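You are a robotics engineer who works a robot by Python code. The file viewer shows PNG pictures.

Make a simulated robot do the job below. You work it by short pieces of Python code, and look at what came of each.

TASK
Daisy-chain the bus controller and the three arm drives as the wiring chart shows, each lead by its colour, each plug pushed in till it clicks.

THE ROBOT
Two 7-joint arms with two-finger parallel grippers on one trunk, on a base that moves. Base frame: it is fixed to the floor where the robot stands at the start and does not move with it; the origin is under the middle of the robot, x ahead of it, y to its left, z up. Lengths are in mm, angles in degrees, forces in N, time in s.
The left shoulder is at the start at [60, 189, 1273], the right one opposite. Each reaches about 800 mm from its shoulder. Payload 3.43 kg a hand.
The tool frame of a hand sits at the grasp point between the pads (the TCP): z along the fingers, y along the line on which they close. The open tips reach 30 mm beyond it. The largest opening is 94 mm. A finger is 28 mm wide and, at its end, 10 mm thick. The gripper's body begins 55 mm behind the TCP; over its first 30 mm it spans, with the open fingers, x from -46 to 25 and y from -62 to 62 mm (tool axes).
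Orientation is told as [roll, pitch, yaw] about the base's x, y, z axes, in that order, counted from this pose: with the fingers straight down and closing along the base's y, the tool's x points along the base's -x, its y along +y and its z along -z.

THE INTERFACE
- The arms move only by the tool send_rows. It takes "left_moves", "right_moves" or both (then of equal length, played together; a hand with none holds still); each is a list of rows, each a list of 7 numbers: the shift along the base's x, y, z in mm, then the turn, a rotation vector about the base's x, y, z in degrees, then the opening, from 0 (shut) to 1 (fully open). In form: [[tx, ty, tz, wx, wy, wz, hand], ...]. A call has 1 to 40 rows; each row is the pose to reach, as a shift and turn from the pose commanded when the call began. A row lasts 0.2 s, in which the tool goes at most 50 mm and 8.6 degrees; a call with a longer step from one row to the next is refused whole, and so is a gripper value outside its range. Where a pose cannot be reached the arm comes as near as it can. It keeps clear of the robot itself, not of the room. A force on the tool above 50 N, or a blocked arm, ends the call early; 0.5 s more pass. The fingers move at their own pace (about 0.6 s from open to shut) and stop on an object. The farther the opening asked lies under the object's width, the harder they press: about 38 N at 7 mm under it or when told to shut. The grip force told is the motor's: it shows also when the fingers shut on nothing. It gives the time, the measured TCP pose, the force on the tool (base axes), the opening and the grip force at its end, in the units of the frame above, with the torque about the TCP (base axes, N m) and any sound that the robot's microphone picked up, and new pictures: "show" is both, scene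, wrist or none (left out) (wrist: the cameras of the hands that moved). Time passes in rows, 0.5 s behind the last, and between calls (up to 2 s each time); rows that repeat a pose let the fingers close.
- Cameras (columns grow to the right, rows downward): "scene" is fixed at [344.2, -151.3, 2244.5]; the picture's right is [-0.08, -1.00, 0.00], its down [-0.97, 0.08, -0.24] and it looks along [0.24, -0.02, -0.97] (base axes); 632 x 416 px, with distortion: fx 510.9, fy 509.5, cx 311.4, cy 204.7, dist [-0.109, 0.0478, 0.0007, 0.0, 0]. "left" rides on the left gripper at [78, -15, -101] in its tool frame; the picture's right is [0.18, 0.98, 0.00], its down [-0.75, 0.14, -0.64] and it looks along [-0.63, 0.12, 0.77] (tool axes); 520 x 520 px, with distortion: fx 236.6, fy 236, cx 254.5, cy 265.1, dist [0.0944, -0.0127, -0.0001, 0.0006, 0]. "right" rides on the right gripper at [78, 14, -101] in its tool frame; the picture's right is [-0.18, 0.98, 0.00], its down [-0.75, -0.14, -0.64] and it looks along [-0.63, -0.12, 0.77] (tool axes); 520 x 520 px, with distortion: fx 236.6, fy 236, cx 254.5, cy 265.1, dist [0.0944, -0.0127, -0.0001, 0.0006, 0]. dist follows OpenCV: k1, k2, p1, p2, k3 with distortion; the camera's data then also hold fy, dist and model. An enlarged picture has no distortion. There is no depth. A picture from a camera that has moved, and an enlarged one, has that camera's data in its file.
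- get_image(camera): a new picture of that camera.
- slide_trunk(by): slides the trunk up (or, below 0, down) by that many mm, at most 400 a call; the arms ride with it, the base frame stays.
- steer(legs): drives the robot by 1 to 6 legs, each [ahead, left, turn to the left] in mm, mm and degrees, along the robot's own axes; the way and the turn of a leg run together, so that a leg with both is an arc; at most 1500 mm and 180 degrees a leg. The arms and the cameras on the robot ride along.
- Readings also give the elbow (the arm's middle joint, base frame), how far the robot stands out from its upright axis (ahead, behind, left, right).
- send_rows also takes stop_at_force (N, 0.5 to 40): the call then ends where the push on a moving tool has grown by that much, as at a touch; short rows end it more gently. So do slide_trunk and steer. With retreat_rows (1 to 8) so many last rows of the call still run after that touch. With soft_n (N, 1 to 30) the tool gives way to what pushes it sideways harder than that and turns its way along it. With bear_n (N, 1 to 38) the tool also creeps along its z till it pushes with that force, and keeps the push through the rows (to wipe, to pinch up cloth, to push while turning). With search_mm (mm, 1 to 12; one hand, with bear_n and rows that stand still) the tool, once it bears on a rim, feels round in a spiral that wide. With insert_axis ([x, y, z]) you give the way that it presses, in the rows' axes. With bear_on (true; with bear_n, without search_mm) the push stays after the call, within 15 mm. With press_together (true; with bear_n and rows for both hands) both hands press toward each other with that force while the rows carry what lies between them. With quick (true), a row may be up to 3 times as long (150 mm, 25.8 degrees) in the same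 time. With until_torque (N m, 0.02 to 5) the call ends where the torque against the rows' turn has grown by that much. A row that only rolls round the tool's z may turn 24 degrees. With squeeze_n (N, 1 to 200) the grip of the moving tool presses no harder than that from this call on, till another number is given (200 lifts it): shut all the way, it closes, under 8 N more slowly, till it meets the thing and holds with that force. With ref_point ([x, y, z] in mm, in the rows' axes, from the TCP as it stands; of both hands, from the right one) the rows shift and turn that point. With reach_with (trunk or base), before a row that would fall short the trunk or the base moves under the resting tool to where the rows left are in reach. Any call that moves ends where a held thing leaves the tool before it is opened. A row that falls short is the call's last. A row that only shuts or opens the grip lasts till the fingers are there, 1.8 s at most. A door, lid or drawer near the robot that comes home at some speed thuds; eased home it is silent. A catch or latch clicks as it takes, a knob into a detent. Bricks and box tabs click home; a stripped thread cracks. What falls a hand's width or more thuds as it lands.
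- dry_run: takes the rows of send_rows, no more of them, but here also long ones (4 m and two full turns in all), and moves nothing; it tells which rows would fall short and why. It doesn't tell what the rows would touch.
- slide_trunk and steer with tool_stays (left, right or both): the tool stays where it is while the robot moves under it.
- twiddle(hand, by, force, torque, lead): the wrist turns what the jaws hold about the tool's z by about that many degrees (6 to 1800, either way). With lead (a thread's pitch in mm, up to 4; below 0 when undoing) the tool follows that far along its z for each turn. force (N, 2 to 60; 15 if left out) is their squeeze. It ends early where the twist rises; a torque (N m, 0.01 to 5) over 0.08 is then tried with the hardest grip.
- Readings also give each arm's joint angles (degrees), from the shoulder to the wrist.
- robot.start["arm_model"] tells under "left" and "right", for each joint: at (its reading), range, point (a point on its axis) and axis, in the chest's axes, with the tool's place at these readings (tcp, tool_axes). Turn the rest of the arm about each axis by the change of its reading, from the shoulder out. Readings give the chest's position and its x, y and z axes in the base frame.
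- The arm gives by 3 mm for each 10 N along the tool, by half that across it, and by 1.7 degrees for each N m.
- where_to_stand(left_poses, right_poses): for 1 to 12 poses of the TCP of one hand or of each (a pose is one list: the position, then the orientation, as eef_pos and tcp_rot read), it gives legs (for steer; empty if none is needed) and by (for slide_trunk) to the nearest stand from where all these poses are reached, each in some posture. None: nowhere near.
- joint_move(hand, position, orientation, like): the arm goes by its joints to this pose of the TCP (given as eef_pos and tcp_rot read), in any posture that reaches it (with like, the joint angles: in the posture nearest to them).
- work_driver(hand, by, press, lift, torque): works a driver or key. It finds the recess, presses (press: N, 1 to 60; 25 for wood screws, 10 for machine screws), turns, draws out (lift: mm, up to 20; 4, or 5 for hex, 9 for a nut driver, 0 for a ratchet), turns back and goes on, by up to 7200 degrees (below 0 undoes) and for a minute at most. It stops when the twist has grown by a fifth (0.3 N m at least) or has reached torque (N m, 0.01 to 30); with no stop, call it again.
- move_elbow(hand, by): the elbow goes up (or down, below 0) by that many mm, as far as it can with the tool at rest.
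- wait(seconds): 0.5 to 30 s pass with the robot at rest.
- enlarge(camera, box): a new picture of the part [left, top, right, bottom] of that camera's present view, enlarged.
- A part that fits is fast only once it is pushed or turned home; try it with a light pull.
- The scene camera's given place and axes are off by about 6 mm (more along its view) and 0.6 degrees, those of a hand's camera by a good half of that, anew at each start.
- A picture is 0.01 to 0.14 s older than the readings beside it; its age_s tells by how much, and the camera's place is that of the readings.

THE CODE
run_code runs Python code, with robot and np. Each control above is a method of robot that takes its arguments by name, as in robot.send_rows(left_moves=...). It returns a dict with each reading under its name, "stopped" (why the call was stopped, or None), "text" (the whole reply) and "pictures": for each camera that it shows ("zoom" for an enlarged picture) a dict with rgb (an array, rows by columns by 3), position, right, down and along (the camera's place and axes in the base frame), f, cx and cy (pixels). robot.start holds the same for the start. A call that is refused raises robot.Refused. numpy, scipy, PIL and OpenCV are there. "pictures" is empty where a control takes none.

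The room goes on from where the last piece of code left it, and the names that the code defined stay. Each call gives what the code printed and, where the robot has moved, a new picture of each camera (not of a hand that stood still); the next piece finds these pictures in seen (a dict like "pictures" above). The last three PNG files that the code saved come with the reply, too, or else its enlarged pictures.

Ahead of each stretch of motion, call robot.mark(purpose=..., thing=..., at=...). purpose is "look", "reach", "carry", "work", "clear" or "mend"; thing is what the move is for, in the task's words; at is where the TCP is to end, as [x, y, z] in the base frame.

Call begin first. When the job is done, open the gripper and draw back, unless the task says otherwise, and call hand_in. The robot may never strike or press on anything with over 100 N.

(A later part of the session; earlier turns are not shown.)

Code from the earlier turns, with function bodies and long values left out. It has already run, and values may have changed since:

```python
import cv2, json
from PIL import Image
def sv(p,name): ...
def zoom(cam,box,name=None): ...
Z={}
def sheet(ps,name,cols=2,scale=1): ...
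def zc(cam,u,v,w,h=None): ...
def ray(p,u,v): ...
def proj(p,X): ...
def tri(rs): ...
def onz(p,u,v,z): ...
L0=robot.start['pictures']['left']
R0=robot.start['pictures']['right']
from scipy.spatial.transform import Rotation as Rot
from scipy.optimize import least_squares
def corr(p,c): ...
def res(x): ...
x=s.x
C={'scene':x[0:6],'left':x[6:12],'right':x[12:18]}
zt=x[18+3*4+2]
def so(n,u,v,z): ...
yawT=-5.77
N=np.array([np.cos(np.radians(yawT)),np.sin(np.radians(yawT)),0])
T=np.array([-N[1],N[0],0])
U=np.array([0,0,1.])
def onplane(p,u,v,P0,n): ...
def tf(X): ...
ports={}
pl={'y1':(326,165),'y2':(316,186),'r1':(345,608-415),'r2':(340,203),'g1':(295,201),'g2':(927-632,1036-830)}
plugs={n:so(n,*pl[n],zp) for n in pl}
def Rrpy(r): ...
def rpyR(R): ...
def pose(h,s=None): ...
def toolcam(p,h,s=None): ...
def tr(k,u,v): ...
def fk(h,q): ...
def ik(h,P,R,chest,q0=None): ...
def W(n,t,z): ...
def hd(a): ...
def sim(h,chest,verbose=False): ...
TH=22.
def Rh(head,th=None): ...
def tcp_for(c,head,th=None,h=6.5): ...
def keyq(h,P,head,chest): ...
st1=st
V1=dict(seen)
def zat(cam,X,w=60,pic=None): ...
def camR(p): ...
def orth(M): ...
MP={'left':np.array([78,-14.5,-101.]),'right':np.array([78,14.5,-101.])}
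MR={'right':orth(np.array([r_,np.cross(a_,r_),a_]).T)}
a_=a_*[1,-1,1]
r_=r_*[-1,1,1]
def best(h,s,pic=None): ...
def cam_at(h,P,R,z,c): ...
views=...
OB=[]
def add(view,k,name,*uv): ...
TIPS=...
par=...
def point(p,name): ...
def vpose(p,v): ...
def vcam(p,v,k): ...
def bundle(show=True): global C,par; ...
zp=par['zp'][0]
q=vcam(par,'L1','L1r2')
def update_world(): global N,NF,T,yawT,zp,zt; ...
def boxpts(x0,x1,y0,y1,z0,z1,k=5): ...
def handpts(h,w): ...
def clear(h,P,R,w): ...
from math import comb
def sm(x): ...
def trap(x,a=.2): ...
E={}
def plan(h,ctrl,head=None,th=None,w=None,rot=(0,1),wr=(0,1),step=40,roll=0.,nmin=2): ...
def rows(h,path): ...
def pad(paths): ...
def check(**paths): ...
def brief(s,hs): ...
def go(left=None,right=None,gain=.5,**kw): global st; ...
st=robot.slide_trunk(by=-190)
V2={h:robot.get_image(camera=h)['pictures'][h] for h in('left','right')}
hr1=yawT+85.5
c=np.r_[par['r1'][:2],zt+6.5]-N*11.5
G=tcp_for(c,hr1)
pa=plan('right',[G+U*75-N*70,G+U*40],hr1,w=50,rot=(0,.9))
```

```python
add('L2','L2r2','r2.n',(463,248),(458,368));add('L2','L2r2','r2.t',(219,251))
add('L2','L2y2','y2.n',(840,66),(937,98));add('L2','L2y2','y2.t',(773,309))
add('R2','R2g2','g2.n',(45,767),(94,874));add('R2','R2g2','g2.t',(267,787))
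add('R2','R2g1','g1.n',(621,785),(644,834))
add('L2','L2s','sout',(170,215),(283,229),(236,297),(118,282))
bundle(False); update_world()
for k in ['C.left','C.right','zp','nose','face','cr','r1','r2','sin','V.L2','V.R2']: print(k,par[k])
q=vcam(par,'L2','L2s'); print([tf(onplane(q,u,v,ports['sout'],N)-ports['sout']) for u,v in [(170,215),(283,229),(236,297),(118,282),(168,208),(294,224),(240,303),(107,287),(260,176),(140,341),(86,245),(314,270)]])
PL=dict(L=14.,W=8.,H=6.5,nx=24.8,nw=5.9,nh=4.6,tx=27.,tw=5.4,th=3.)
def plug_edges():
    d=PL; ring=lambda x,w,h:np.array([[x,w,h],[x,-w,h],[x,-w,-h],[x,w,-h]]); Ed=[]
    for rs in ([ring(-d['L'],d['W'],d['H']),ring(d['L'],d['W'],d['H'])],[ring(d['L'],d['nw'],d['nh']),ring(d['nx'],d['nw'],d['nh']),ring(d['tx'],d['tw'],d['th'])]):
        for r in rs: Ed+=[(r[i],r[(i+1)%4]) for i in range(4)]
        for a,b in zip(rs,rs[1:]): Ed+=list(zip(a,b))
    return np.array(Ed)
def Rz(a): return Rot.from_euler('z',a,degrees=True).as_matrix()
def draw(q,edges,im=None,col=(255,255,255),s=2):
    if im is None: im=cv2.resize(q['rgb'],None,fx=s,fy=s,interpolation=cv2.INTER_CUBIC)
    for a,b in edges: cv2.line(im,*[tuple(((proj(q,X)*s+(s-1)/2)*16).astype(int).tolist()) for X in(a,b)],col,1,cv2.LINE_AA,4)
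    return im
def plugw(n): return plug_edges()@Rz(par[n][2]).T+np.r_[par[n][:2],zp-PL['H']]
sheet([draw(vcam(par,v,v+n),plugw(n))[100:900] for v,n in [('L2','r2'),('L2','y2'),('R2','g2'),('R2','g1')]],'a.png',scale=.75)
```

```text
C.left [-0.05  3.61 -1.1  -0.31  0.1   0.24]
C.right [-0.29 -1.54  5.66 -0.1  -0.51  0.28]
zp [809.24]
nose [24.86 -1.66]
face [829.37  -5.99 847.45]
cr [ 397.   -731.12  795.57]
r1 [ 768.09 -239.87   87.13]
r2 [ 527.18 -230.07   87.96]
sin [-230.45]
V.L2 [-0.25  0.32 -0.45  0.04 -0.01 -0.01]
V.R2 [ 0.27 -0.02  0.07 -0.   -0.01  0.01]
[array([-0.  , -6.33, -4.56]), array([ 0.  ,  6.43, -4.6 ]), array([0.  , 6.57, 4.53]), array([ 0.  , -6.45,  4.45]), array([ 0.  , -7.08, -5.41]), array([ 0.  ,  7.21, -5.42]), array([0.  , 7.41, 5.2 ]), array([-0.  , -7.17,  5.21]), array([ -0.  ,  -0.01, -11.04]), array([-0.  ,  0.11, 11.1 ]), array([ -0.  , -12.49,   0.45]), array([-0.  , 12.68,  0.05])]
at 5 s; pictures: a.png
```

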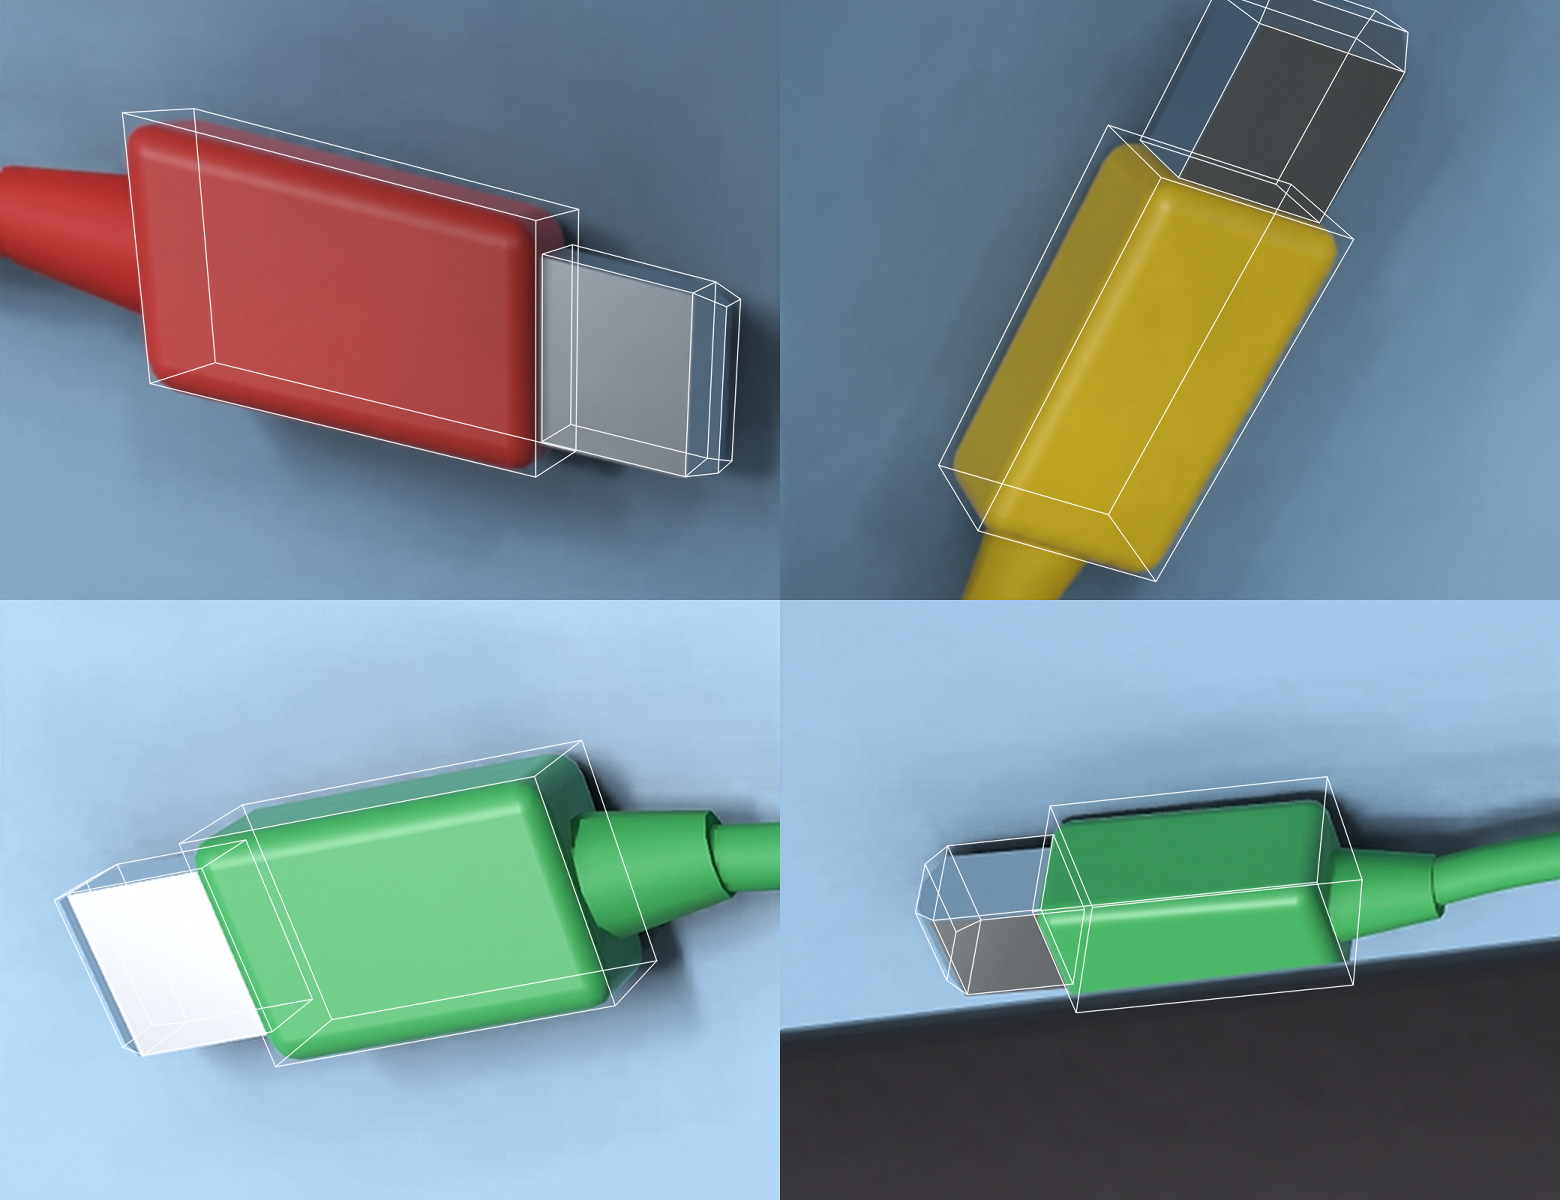

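```python
PL.update(H=6.,nh=4.2,nw=5.95,th=2.7)
def update_world():
    global yawT,N,T,zt,zp,NF
    yawT=par['face'][1];N=hd(yawT);T=hd(yawT+90);zp=par['zp'][0];zt=zp-12;NF=par['face'][0]
    for n in ports: ports[n]=point(par,n)
update_world()
def tcp_for(c,head,th=None,h=6.):
    R=Rh(head,th); low=c-hd(head)*15+U*(1.5-h); return low-R@np.array([14,0,30.])
hr1=yawT+85.5
c=np.r_[par['r1'][:2],zt+6]-N*11.5
G=tcp_for(c,hr1)
pa=plan('right',[G+U*70-N*70,G+U*30],hr1,w=52,rot=(0,.9)); check(right=pa)
robot.mark(purpose="reach",thing="red lead's plug",at=G.tolist())
go(right=pa)
def shot(h,key,X,w=90):
    e=E[h]; views[key[:key.index('_')]]=(h,e['P'].copy(),e['R'].copy())
    u,v=proj(cam_at(h,e['P'],e['R'],L0,C[h]),X); u,v=np.clip([u,v],w/2,520-w/2); Z[key]=zc(h,u,v,w)
    return cam_at(h,e['P'],e['R'],Z[key],C[h])
q=shot('right','R3_r1',point(par,'r1.t'),80); Image.fromarray(draw(q,plugw('r1'))).save('a.png')
```

```text
right 14 rows; clearance devices/table [ 9.14 31.5 ] end [ 9.14 31.5 ]
every row is in reach
t 9.1 stopped None | ["right joints allow a turn about the tool's z of: [280.0, -70.0]"]
right pos [751.7, -252.1, 862.9] rot [-0.2, -22.2, 79.8] F(n,t,z) [-0.82  0.12 -0.2 ] M [0.02, 0.0, -0.01] w 52.1 0.0 q [-0.9, 36.7, 29.2, 75.8, 35.6, 39.3, -107.1]
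  off (n,t,z) [-2.51 -0.48  0.92] deg [ 0.11 -0.15  0.11]
at 9 s; pictures: scene, right, a.png
```

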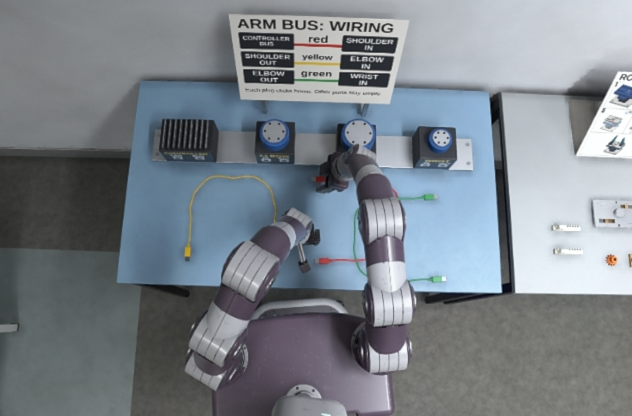

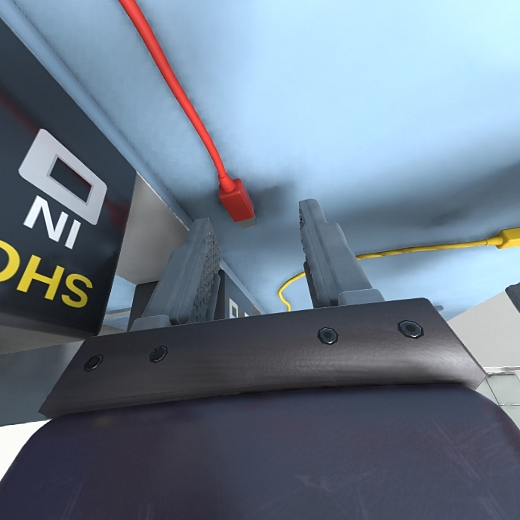

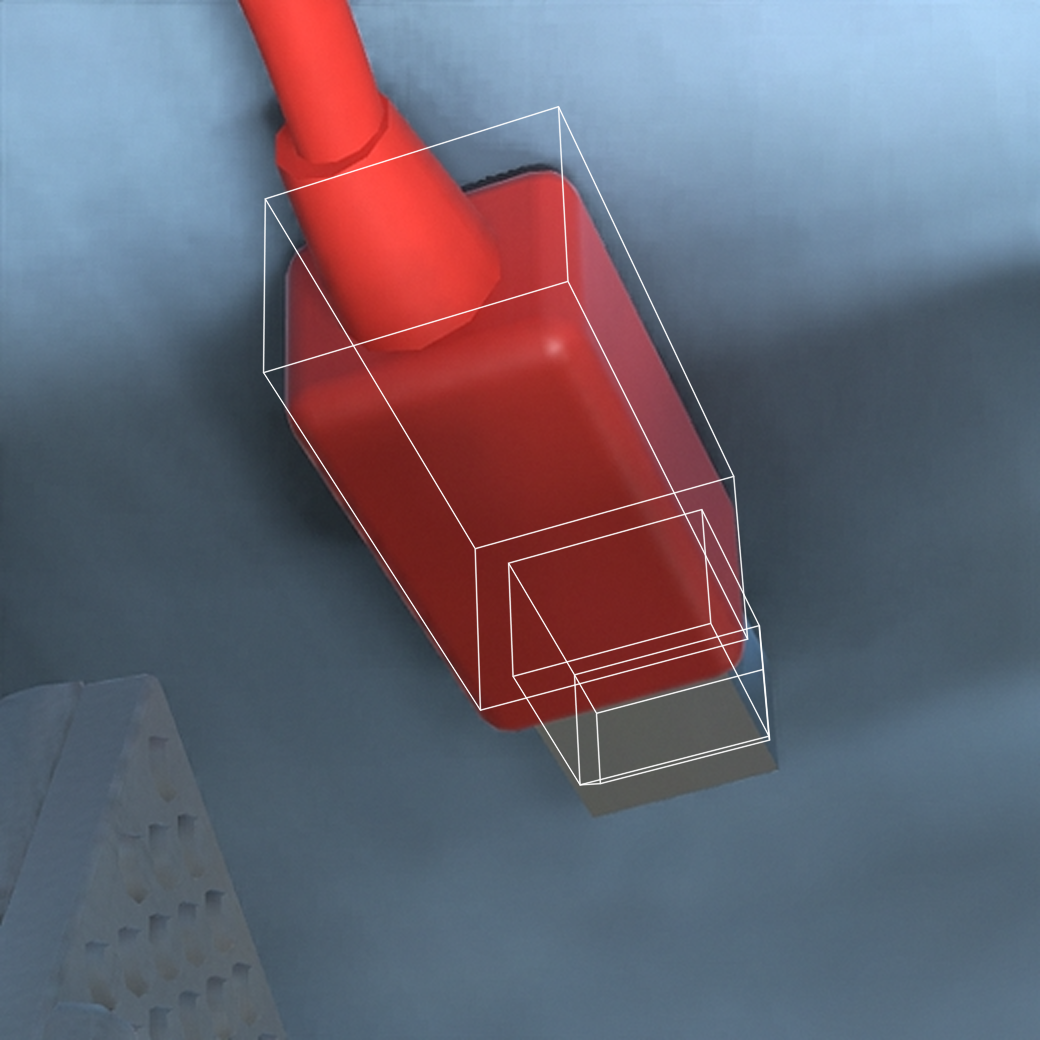

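```python
def port_edges(n):
    Ed=[]
    for w,h in[(6.47,4.55),(12.5,11)]:
        r=[ports[n]+T*a*w+U*b*h for a,b in[(1,1),(-1,1),(-1,-1),(1,-1)]]; Ed+=[(r[i],r[(i+1)%4]) for i in range(4)]
    return np.array(Ed)
q=shot('right','R3_s',ports['sin'],100); a=draw(q,port_edges('sin'),s=1)
q=shot('right','R3_e',ports['eout'],50); b=draw(q,port_edges('eout'),s=1)
Z['R3_f']=zc('right',255,235,140)
sheet([a,b,Z['R3_s'],Z['R3_e']],'a.png');sheet([Z['R3_f']],'b.png',1,2)
```

```text
at 9 s; pictures: a.png, b.png
```

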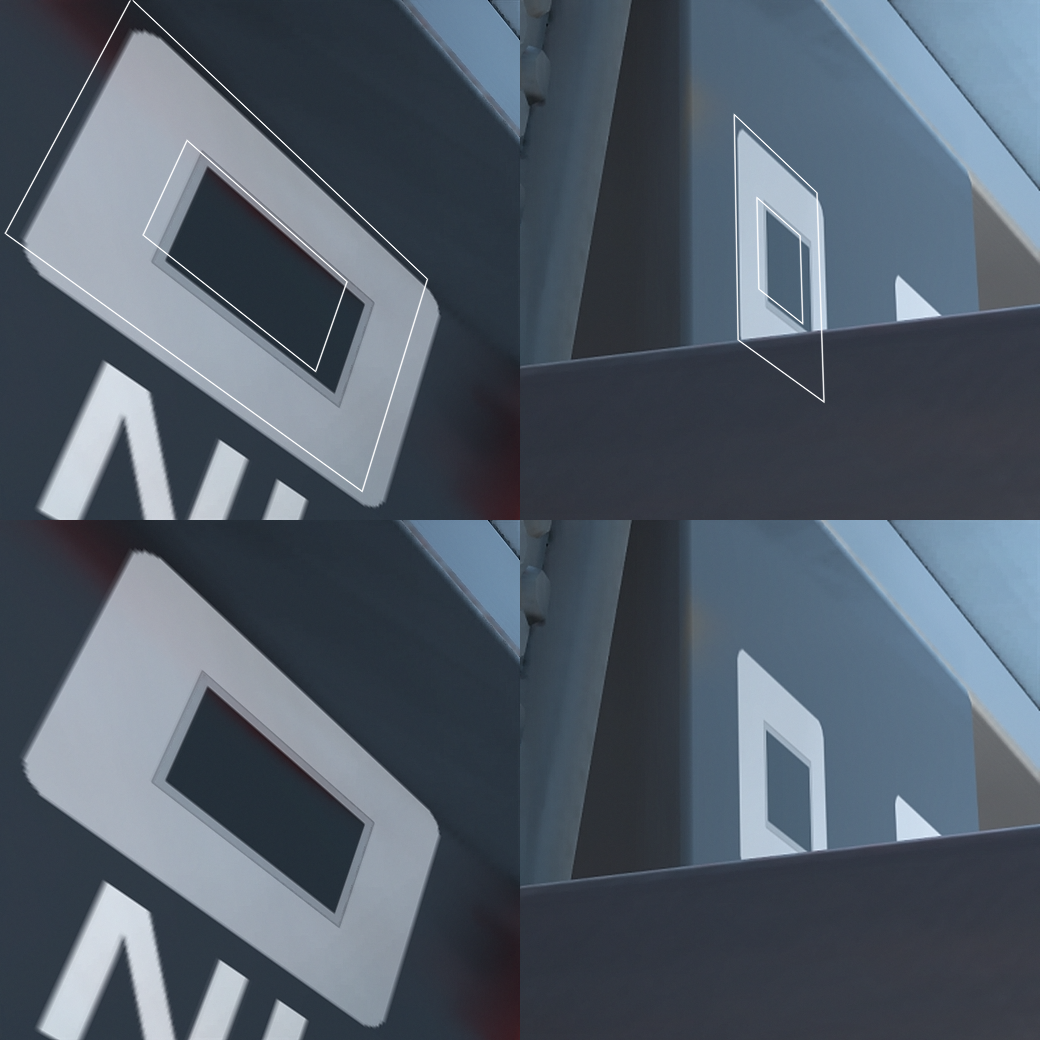

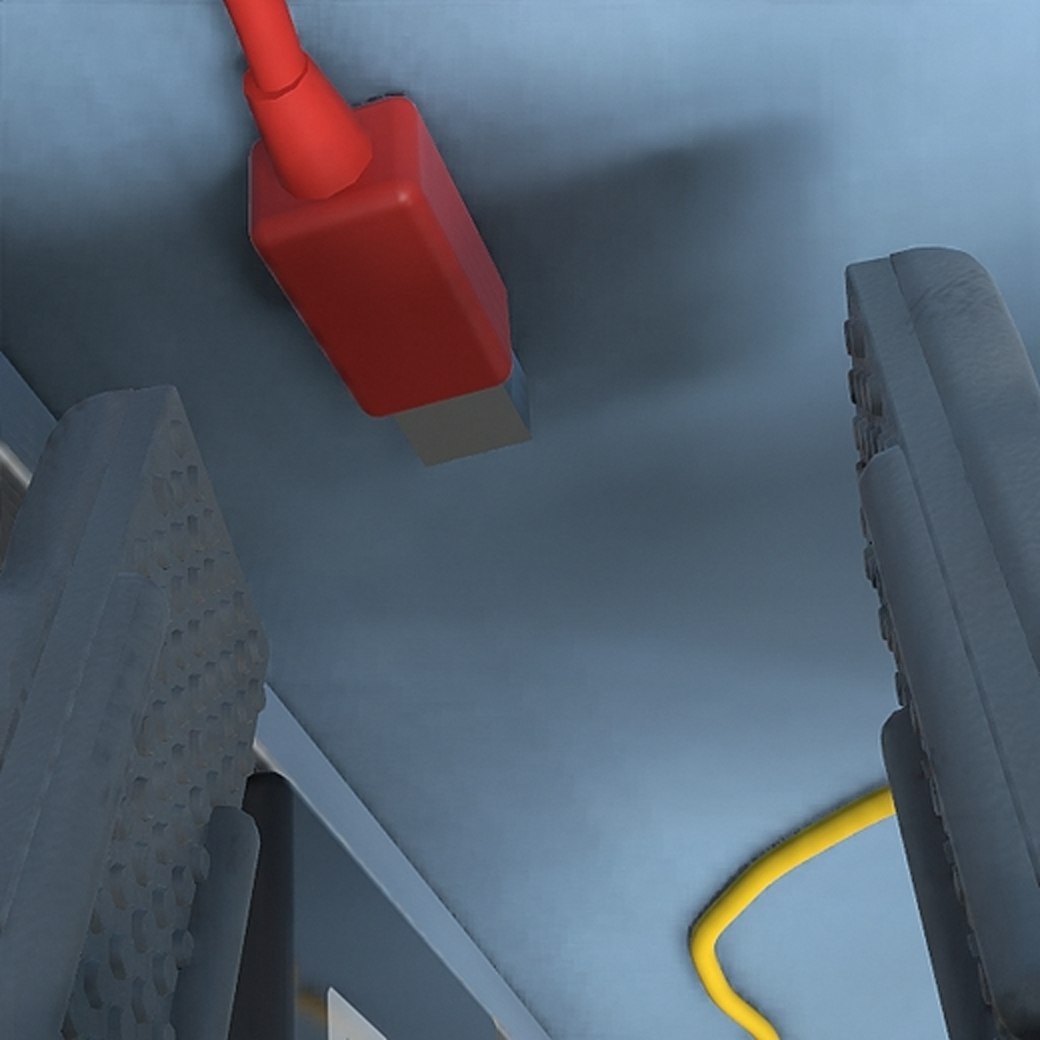

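```python
par['hole']=np.array([6.47,4.55]); par['nw']=np.array([5.95])
SG={'0':(1,1),'1':(-1,1),'2':(-1,-1),'3':(1,-1)}
def point(p,name):
    if '.' in name:
        n,k=name.split('.')
        if n in ports: a,b=SG[k]; return point(p,n)+hd(p['face'][1]+90)*a*p['hole'][0]+U*b*p['hole'][1]
        c=np.r_[p[n][:2],p['zp']]
        return c if k=='t' else c+hd(p[n][2])*p['nose'][0]+U*p['nose'][1]+hd(p[n][2]+90)*p['nw'][0]*{'n':0,'l':1,'r':-1}[k]
    if name in ports: f=p['face']; return hd(f[1])*f[0]+hd(f[1]+90)*p[name][0]+U*f[2]
    return p[name]
views['R3']=('right',E['right']['Pm'],E['right']['Rm'])
for k,uv in zip('0123',[(335,393),(165,260),(208,166),(364,304)]): add('R3','R3_s','sin.'+k,uv)
for k,uv in zip('123',[(769,299),(767,208),(809,247)]): add('R3','R3_e','eout.'+k,uv)
for k,uv in zip('0123',[(236,297),(118,282),(170,215),(283,229)]): add('L2','L2s','sout.'+k,uv)
add('R3','R3_r1','r1.l',(778/2,769/2));add('R3','R3_r1','r1.r',(593/2,816/2))
add('L2','L2r2','r2.l',(463,248));add('L2','L2r2','r2.r',(458,368));add('L2','L2y2','y2.l',(840,66));add('L2','L2y2','y2.r',(937,98))
bundle(); update_world()
h,P,R=vpose(par,'R3'); print(P,rpyR(R),E['right']['P'],E['right']['Pm'])
q=cam_at('right',np.zeros(3),np.eye(3),Z['R3_f'],C['right'])
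print([onz(q,u/2,v/2,30) for u,v in[(175,385),(268,655),(846,266)]])
```

```text
cost 32.155859790812734 236
C.scene [ 4.42  0.06  3.34  0.03  0.89 -0.53] [3.77 4.17 2.32 0.17 0.15 0.1 ]
C.left [-0.02  4.06 -2.78 -0.25  0.1   0.2 ] [0.37 0.47 1.   0.13 0.1  0.1 ]
C.right [-0.27 -1.33  4.2  -0.1  -0.52  0.27] [0.37 0.38 1.   0.08 0.1  0.1 ]
zp [811.16] [0.96]
nose [24.85 -1.65] [0.11 0.29]
face [827.66  -5.95 849.15] [0.79 0.11 0.93]
cl [509.87 359.72 797.4 ] [1.23 1.51 1.44]
cr [ 396.26 -730.56  797.39] [1.13 1.19 1.44]
tip [47.63  0.95] [0.31 0.02]
y1 [580.01 151.7  173.19] [0.85 0.94 0.91]
y2 [555.41 -85.7  174.52] [0.6  0.54 0.45]
r1 [ 766.58 -239.73   86.85] [0.81 0.64 0.92]
r2 [ 525.99 -230.12   87.89] [0.57 0.45 0.36]
g1 [ 689.66 -553.55  -92.04] [1.02 0.75 1.15]
g2 [ 449.01 -545.24  -91.98] [0.84 0.68 0.5 ]
lan [253.94] [1.66]
bus [189.85] [1.56]
ein [-1.38] [1.35]
eout [-53.15] [1.31]
sin [-231.18] [1.26]
sout [-282.53] [1.29]
win [-460.42] [1.4]
wout [-512.1] [1.45]
V.L0 [ 0.05 -0.27  0.13  0.04 -0.03 -0.05] [0.65 0.62 0.61 0.08 0.09 0.07]
V.R0 [-0.13 -0.07 -0.2   0.02  0.01 -0.04] [0.62 0.66 0.63 0.08 0.08 0.07]
V.L1 [-0.07 -0.2   0.15 -0.04  0.01  0.03] [0.52 0.5  0.51 0.08 0.08 0.07]
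V.R1 [ 0.27  0.51  0.36 -0.04 -0.01  0.05] [0.53 0.54 0.51 0.08 0.08 0.06]
V.L2 [-0.55  0.32 -0.23  0.04  0.01 -0.01] [0.44 0.43 0.51 0.09 0.09 0.07]
V.R2 [ 0.21  0.11  0.31 -0.01 -0.02  0.02] [0.5  0.53 0.56 0.1  0.09 0.07]
hole [6.49 4.51] [0.04 0.04]
nw [5.82] [0.06]
V.R3 [ 0.22 -0.32 -0.48 -0.01  0.02 -0.05] [0.6  0.67 0.55 0.08 0.1  0.08]
[(('L2', 'L2r2', 'r2.t'), array([3. , 0.6]))]
[ 751.91 -252.25  862.23] [ -0.12 -22.13  79.61] [ 752.97 -251.82  862.26] [ 751.7  -251.93  862.72]
[array([ 13.38, -26.69,  30.  ]), array([-14.2 , -26.96,  30.  ]), array([13.43, 26.77, 30.  ])]
at 9 s; pictures: none, as the robot has not moved
```

```python
def adopt(v):
    h,P,R=vpose(par,v); E[h]['P']=P;E[h]['R']=R
adopt('R3')
hr1=yawT+86.5
c=np.r_[par['r1'][:2],zt+6]-N*11.5
G=tcp_for(c,hr1); print(G,E['right']['P'])
pa=plan('right',[G],hr1,step=12); check(right=pa)
go(right=pa,stop_at_force=4)
q=shot('right','R4_r1',point(par,'r1.t'),100); Image.fromarray(draw(q,plugw('r1'))).save('a.png')
q=shot('right','R4_s',ports['sin'],120); sheet([draw(q,port_edges('sin'),s=1),Z['R4_s']],'b.png')
```

```text
[ 752.97 -251.62  833.72] [ 751.91 -252.25  862.23]
right 4 rows; clearance devices/table [6.47 1.5 ] end [6.47 1.5 ]
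every row is in reach
t 10.6 stopped None | ["right joints allow a turn about the tool's z of: [280.0, -70.0]"]
right pos [754.6, -249.7, 834.0] rot [0.3, -22.2, 80.5] F(n,t,z) [0.48 0.25 0.3 ] M [0.02, 0.06, -0.02] w 52.1 0.2 q [-1.0, 41.1, 29.9, 72.7, 36.8, 38.4, -109.4]
  off (n,t,z) [1.69 2.33 0.68] deg [ 0.22  0.24 -0.01]
at 11 s; pictures: scene, right, a.png, b.png
```

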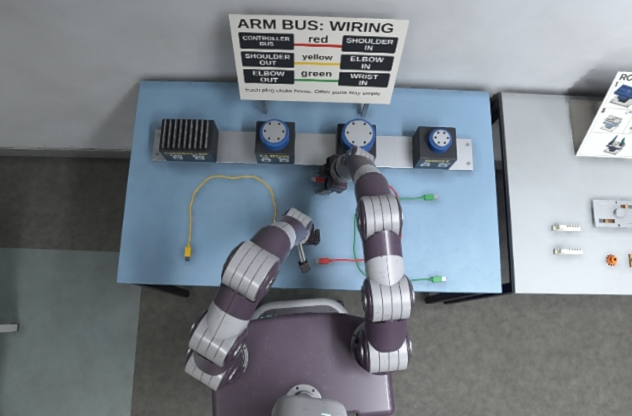

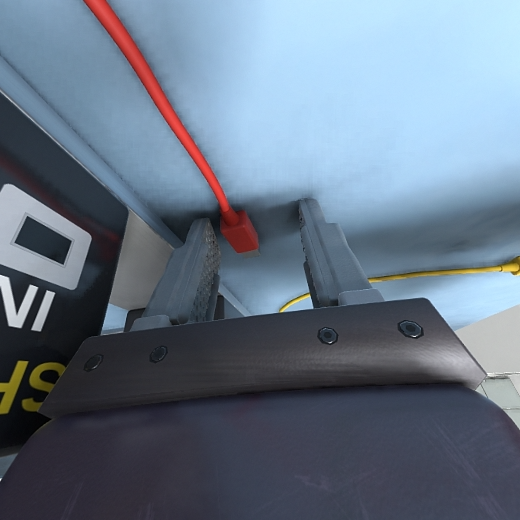

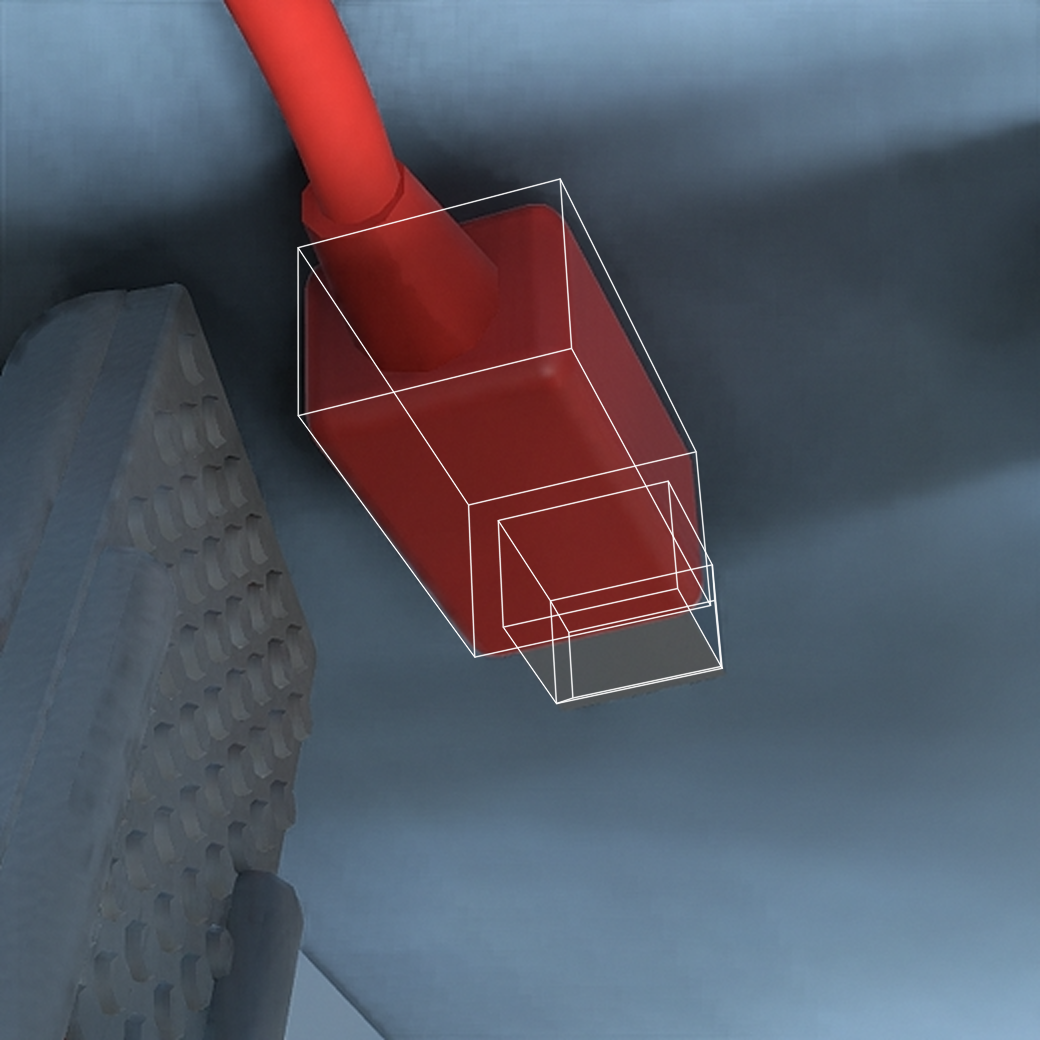

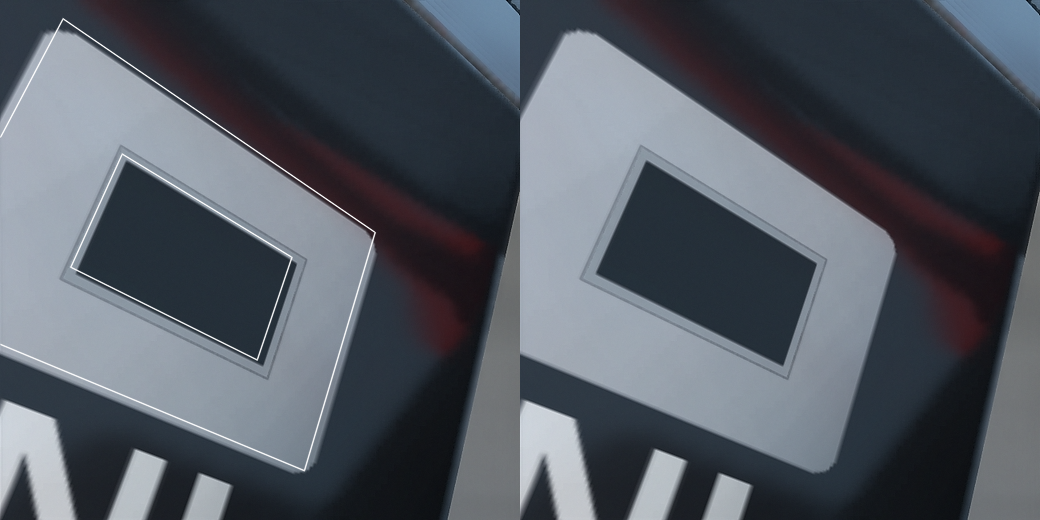

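```python
for k,uv in zip('0123',[(783,366),(596,273),(647,161),(817,264)]): add('R4','R4_s','sin.'+k,uv)
add('R4','R4_r1','r1.l',(724/2,675/2));add('R4','R4_r1','r1.r',(557/2,711/2))
bundle(False); update_world(); adopt('R4'); e=E['right']
print(e['P'],G,rpyR(e['R']),'zt',zt,'face',par['face'],C['right'],'low corner',(e['P']+e['R']@[14,0,30])[2]-zt)
def hold(h,ws): e=E[h]; return [(e['P'],e['R'],w,e['head']) for w in ws]
INH={}
def note_grasp(h,c):
    e=E[h]; c=e['R'].T@(c-e['P']); c[1]=0; up=e['R'].T@U; th=np.degrees(np.arctan2(-up[0],-up[2])); INH[h]=dict(c=c,th=th); print('in hand',INH[h])
def Rin(th): return Rh(0,th).T   # plug axes in tool axes
note_grasp('right',np.r_[par['r1'][:2],zt+6])
go(right=hold('right',[40,30,20,0]),gain=0)
def inhand(h,key):
    q0=cam_at(h,np.zeros(3),np.eye(3),L0,C[h]); u,v=proj(q0,INH[h]['c']); Z[key]=zc(h,u,v,90)
    q=cam_at(h,np.zeros(3),np.eye(3),Z[key],C[h]); return q,draw(q,plug_edges()@Rin(INH[h]['th']).T+INH[h]['c'])
q,im=inhand('right','h1'); Image.fromarray(im).save('a.png')
```

```text
[ 753.93 -250.78  833.9 ] [ 752.97 -251.62  833.72] [  0.17 -22.1   80.5 ] zt 799.3838403899792 face [827.54  -5.95 849.38] [-0.31 -1.35  4.07 -0.11 -0.51  0.27] low corner 1.4502262778649992
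in hand {'c': array([-1.31,  0.  , 31.28]), 'th': np.float64(22.096050543827392)}
t 12.5 stopped None | ["right joints allow a turn about the tool's z of: [280.0, -70.0]"]
right pos [754.2, -249.7, 834.2] rot [-0.1, -21.8, 80.7] F(n,t,z) [ 0.31 -0.07  0.7 ] M [0.0, 0.0, 0.01] w 14.9 38.0 q [-1.2, 40.8, 30.0, 73.0, 36.5, 37.8, -109.2]
  off (n,t,z) [0.13 1.14 0.38] deg [-0.31 -0.16  0.02]
at 12 s; pictures: scene, right, a.png
```

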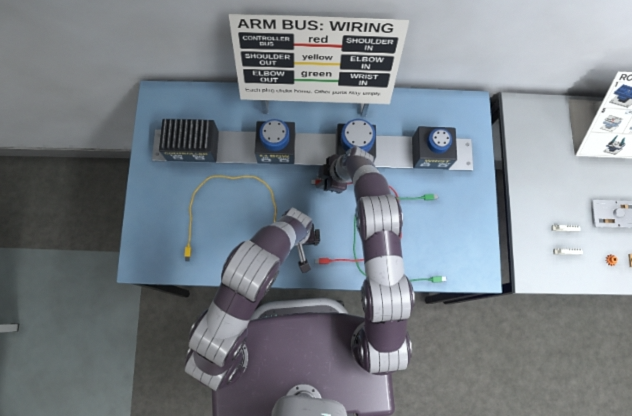

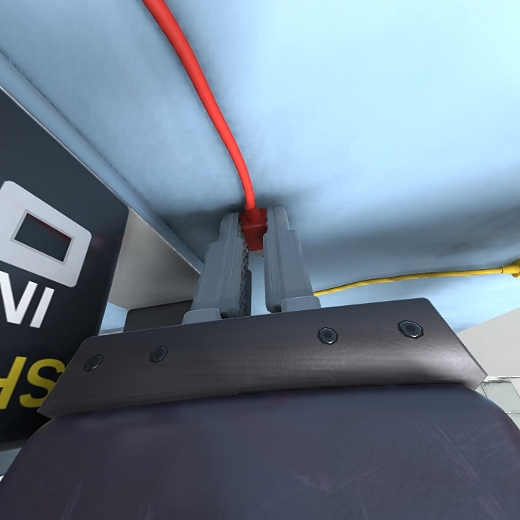

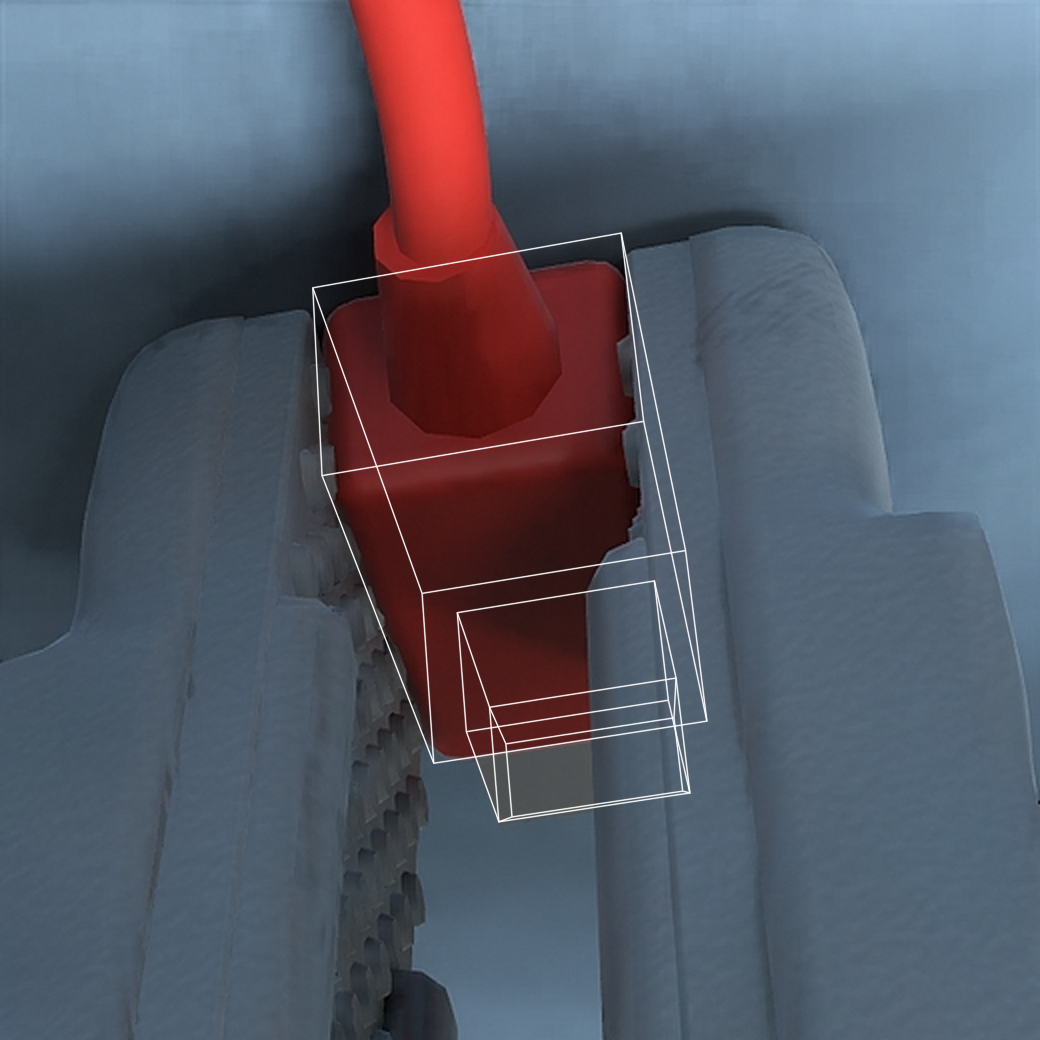

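```python
def at_port(h,pt,gap):   # TCP pose with the nose's tip gap mm before the face
    R=Rh(yawT,INH[h]['th']); return ports[pt]-N*(gap+PL['tx'])-R@INH[h]['c']
A=at_port('right','sin',14); P0=E['right']['P']
pa=plan('right',[P0+U*35-N*25,A-N*30],yawT,INH['right']['th']) 
pa=plan('right',[P0+U*35-N*25,A-N*30,A],yawT,INH['right']['th'],rot=(0.03,.97)); check(right=pa)
print([round(float((P+R@(INH['right']['c']+Rin(22)@[27,0,0]))@N-NF)) for P,R,_,_ in pa])
robot.mark(purpose="carry",thing="red lead's plug to SHOULDER IN",at=A.tolist())
go(right=pa)
def portview(h,v,pt,w=70):
    q=shot(h,v+'_p',ports[pt]-U*5,w); e=E[h]; im=draw(q,port_edges(pt),col=(0,255,0))
    draw(q,(plug_edges()@Rin(INH[h]['th']).T+INH[h]['c'])@e['R'].T+e['P'],im)
    sheet([im,cv2.resize(q['rgb'],None,fx=2,fy=2,interpolation=cv2.INTER_CUBIC)],'a.png')
portview('right','R5','sin')
q,im=inhand('right','h2'); Image.fromarray(im).save('b.png')
```

```text
right 14 rows; clearance devices/table [6.46 2.48] end [29.73 45.42]
every row is in reach
[-50, -49, -48, -47, -47, -45, -44, -41, -38, -33, -26, -19, -15, -14]
t 16.4 stopped None | ["right joints allow a turn about the tool's z of: [150.0, -230.0]"]
right pos [745.9, -309.3, 878.7] rot [-0.2, -22.0, -5.6] F(n,t,z) [1.1  0.01 0.3 ] M [0.0, 0.0, 0.03] w 14.9 38.1 q [-4.8, 20.3, 38.7, 89.0, -21.3, 11.0, 30.6]
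  off (n,t,z) [0.91 0.56 0.84] deg [-0.11  0.08  0.2 ]
at 16 s; pictures: scene, right, b.png
```

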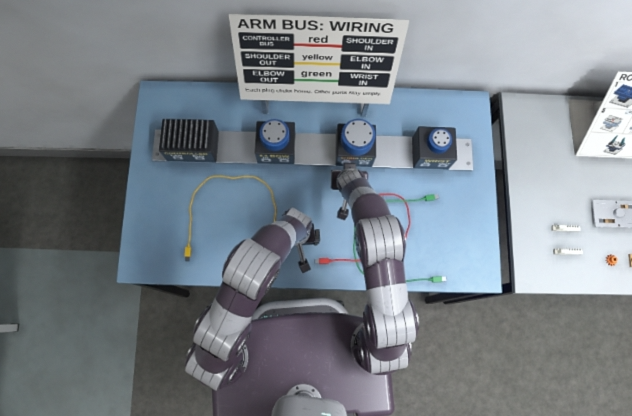

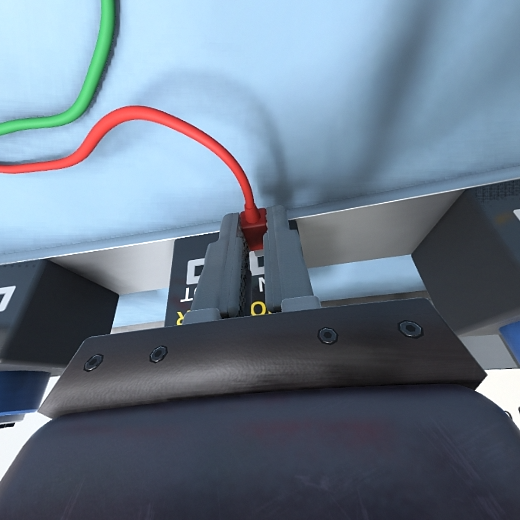

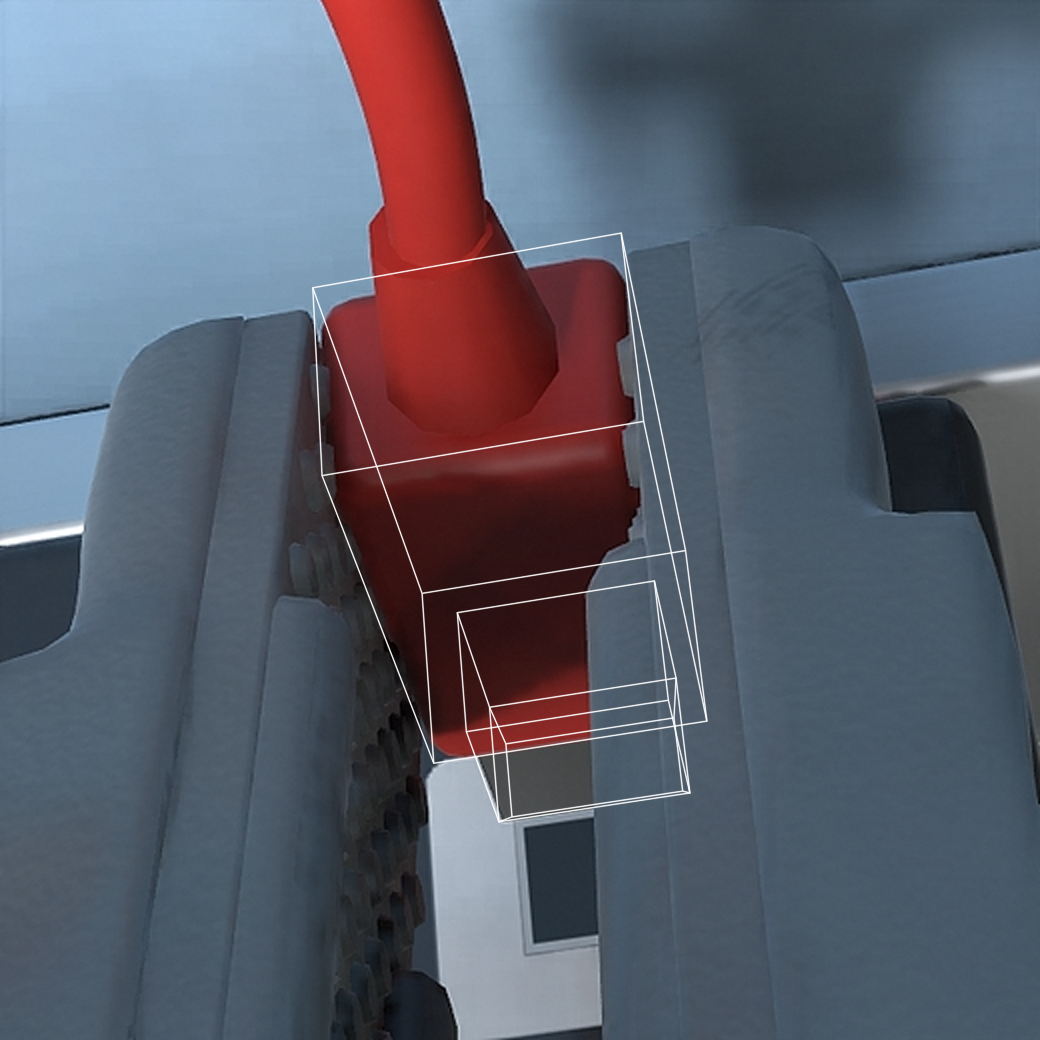

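```python
def find_corners(q,n,rng=3.5):
    s_=.1; g=np.arange(-140,141)*s_; out={}
    X=ports[n]+g[None,:,None]*T+g[:,None,None]*U; uv=proj(q,X.reshape(-1,3)).reshape(281,281,2).astype(np.float32)
    im=cv2.remap(cv2.cvtColor(q['rgb'],cv2.COLOR_RGB2GRAY).astype(np.float32),uv[...,0],uv[...,1],cv2.INTER_LINEAR)
    k_=np.arange(-25,26)*s_
    for k,(a,b) in SG.items():
        d=np.maximum(a*k_[None,:],b*k_[:,None]); tp=np.interp(d,[-.08,.08,.68,.85],[0,.8,.8,1]).astype(np.float32)
        m=cv2.matchTemplate(im,tp,cv2.TM_CCOEFF_NORMED); gg=g[25:-25]
        m[(np.abs(gg[None,:]-a*par['hole'][0])>rng)|(np.abs(gg[:,None]-b*par['hole'][1])>rng)]=-1
        j,i=np.unravel_index(m.argmax(),m.shape)
        if m[j,i]>.93: out[k]=(proj(q,ports[n]+gg[i]*T+gg[j]*U),round(float(gg[i]-a*par['hole'][0]),2),round(float(gg[j]-b*par['hole'][1]),2),round(float(m[j,i]),2))
    return out
def see_ports(h,v):
    e=E[h]; q0=cam_at(h,e['P'],e['R'],L0,C[h])
    for n in ports:
        u,w=proj(q0,ports[n]); d=ports[n]-q0['position']
        if d@q0['along']>.5*np.linalg.norm(d) and -8<u<528 and 0<w<345:
            q=shot(h,v+'_'+n,ports[n],50); f=find_corners(q,n)
            if f: print(n,{k:x[1:] for k,x in f.items()})
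            for k,x in f.items(): add(v,v+'_'+n,n+'.'+k,x[0])
see_ports('right','R5')
add('R5','h2','sin.2',(524/2,828/2))
Pe=E['right']['P'].copy(); bundle(False); update_world(); adopt('R5')
print(tf(E['right']['P']-Pe),rpyR(E['right']['R']),par['face'],zt,C['right'])
print('to go',tf(at_port('right','sin',0)-E['right']['P']))
e=E['right']; q=vcam(par,'R5','R5_p'); im=draw(q,port_edges('sin'),col=(0,255,0)); Image.fromarray(im).save('a.png')
```

```text
sin {'1': (0.41, 0.59, 0.99)}
sout {'1': (0.01, 0.49, 1.0), '2': (0.01, 0.51, 1.0)}
win {'3': (0.69, 0.51, 1.0)}
[-0.19 -0.1  -0.44] [ -0.09 -22.05  -5.84] [827.46  -5.93 849.35] 799.4329613583151 [-0.23 -1.34  4.19 -0.1  -0.54  0.25]
to go [13.75  0.04 -0.01]
at 16 s; pictures: a.png
```

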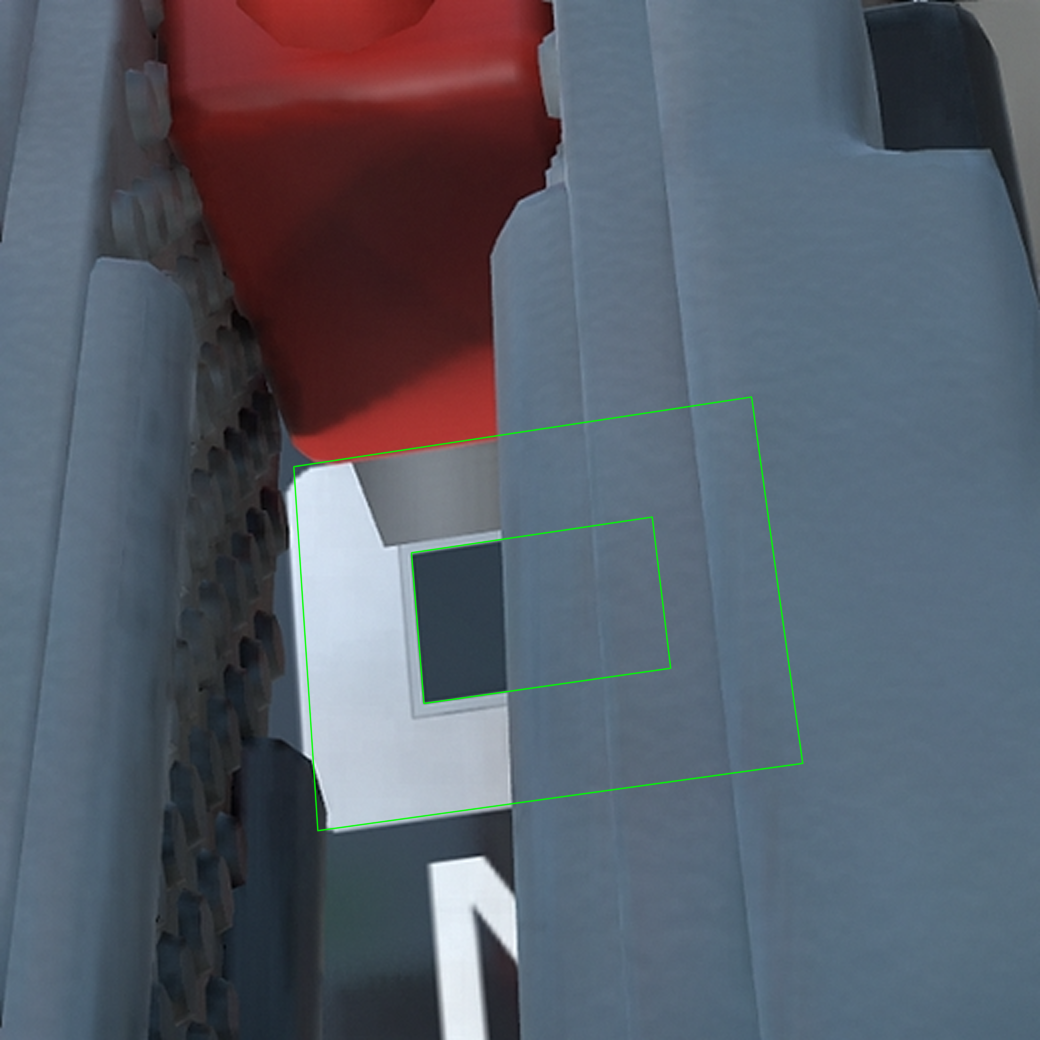

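```python
def push_path(h,pt,gaps):
    R=Rh(yawT,INH[h]['th']); return [(at_port(h,pt,g),R,0,yawT) for g in gaps]
robot.mark(purpose="work",thing="red plug into SHOULDER IN",at=at_port('right','sin',-13).tolist())
go(right=push_path('right','sin',[10,5,1.5,-1,-3.5,-6,-8,-10,-11.5,-13,-14]),stop_at_force=20,gain=0)
print(st['text'])
q,im=inhand('right','h3'); sheet([im,cv2.resize(q['rgb'],None,fx=2,fy=2,interpolation=cv2.INTER_CUBIC)],'b.png',scale=.75)
q=shot('right','Rx_o',ports['sout'],50); views.pop('Rx'); print(find_corners(q,'sout',5))
```

```text
t 18.9 stopped None | ["right joints allow a turn about the tool's z of: [150.0, -200.0]"]
right pos [769.6, -312.8, 878.8] rot [-0.2, -21.3, -5.8] F(n,t,z) [-10.18  -0.76   2.4 ] M [-0.03, 0.25, -0.05] w 14.9 37.7 q [-4.3, 26.5, 33.6, 84.7, -15.2, 14.8, 24.0]
  off (n,t,z) [-3.52 -0.22  0.45] deg [-0.08  0.84  0.  ]
clock: 18.9
left_eef_pos: [578.2, -157.4, 885.1]
left_tcp_rot: [0.1, 0.0, -0.2]
left_wrist_force: [-0.6, 0.1, -0.2]
left_torque: [0.0, -0.03, -0.02]
left_gripper_width: 93.9
left_finger_force: 0.0
left_joint angles: [-34.6, 28.4, 11.1, 114.8, 0.0, 25.8, 34.6]
left_elbow: [456.0, -72.4, 1320.7]
right_eef_pos: [769.6, -312.8, 878.8]
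right_tcp_rot: [-0.2, -21.3, -5.8]
right_wrist_force: [-10.2, 0.3, 2.4]
right_torque: [-0.03, 0.25, -0.05]
right_gripper_width: 14.9
right_finger_force: 37.7
right_joint angles: [-4.3, 26.5, 33.6, 84.7, -15.2, 14.8, 24.0]
right_elbow: [512.2, -317.9, 1268.6]
right joints allow a turn about the tool's z of: [150.0, -200.0]
trunk travel left (down, up): [-651.0, 339.0]
robot x, y, heading: [226.8, -146.5, -0.2]
stands out: [568.0, 247.0, 279.0, 267.0]
chest position: [226.8, -145.6, 1079.9]
chest axes: [[1.0, -0.0032, 0.0001], [0.0032, 1.0, 0.0005], [-0.0001, -0.0005, 1.0]]
{'0': (array([369.64, 334.53]), 1.79, 2.7, 1.0), '1': (array([189.25, 362.22]), 2.21, 2.7, 1.0), '2': (array([200.57, 250.44]), 2.31, 3.0, 1.0), '3': (array([375.16, 223.85]), 1.79, 3.1, 1.0)}
at 19 s; pictures: scene, right, b.png
```

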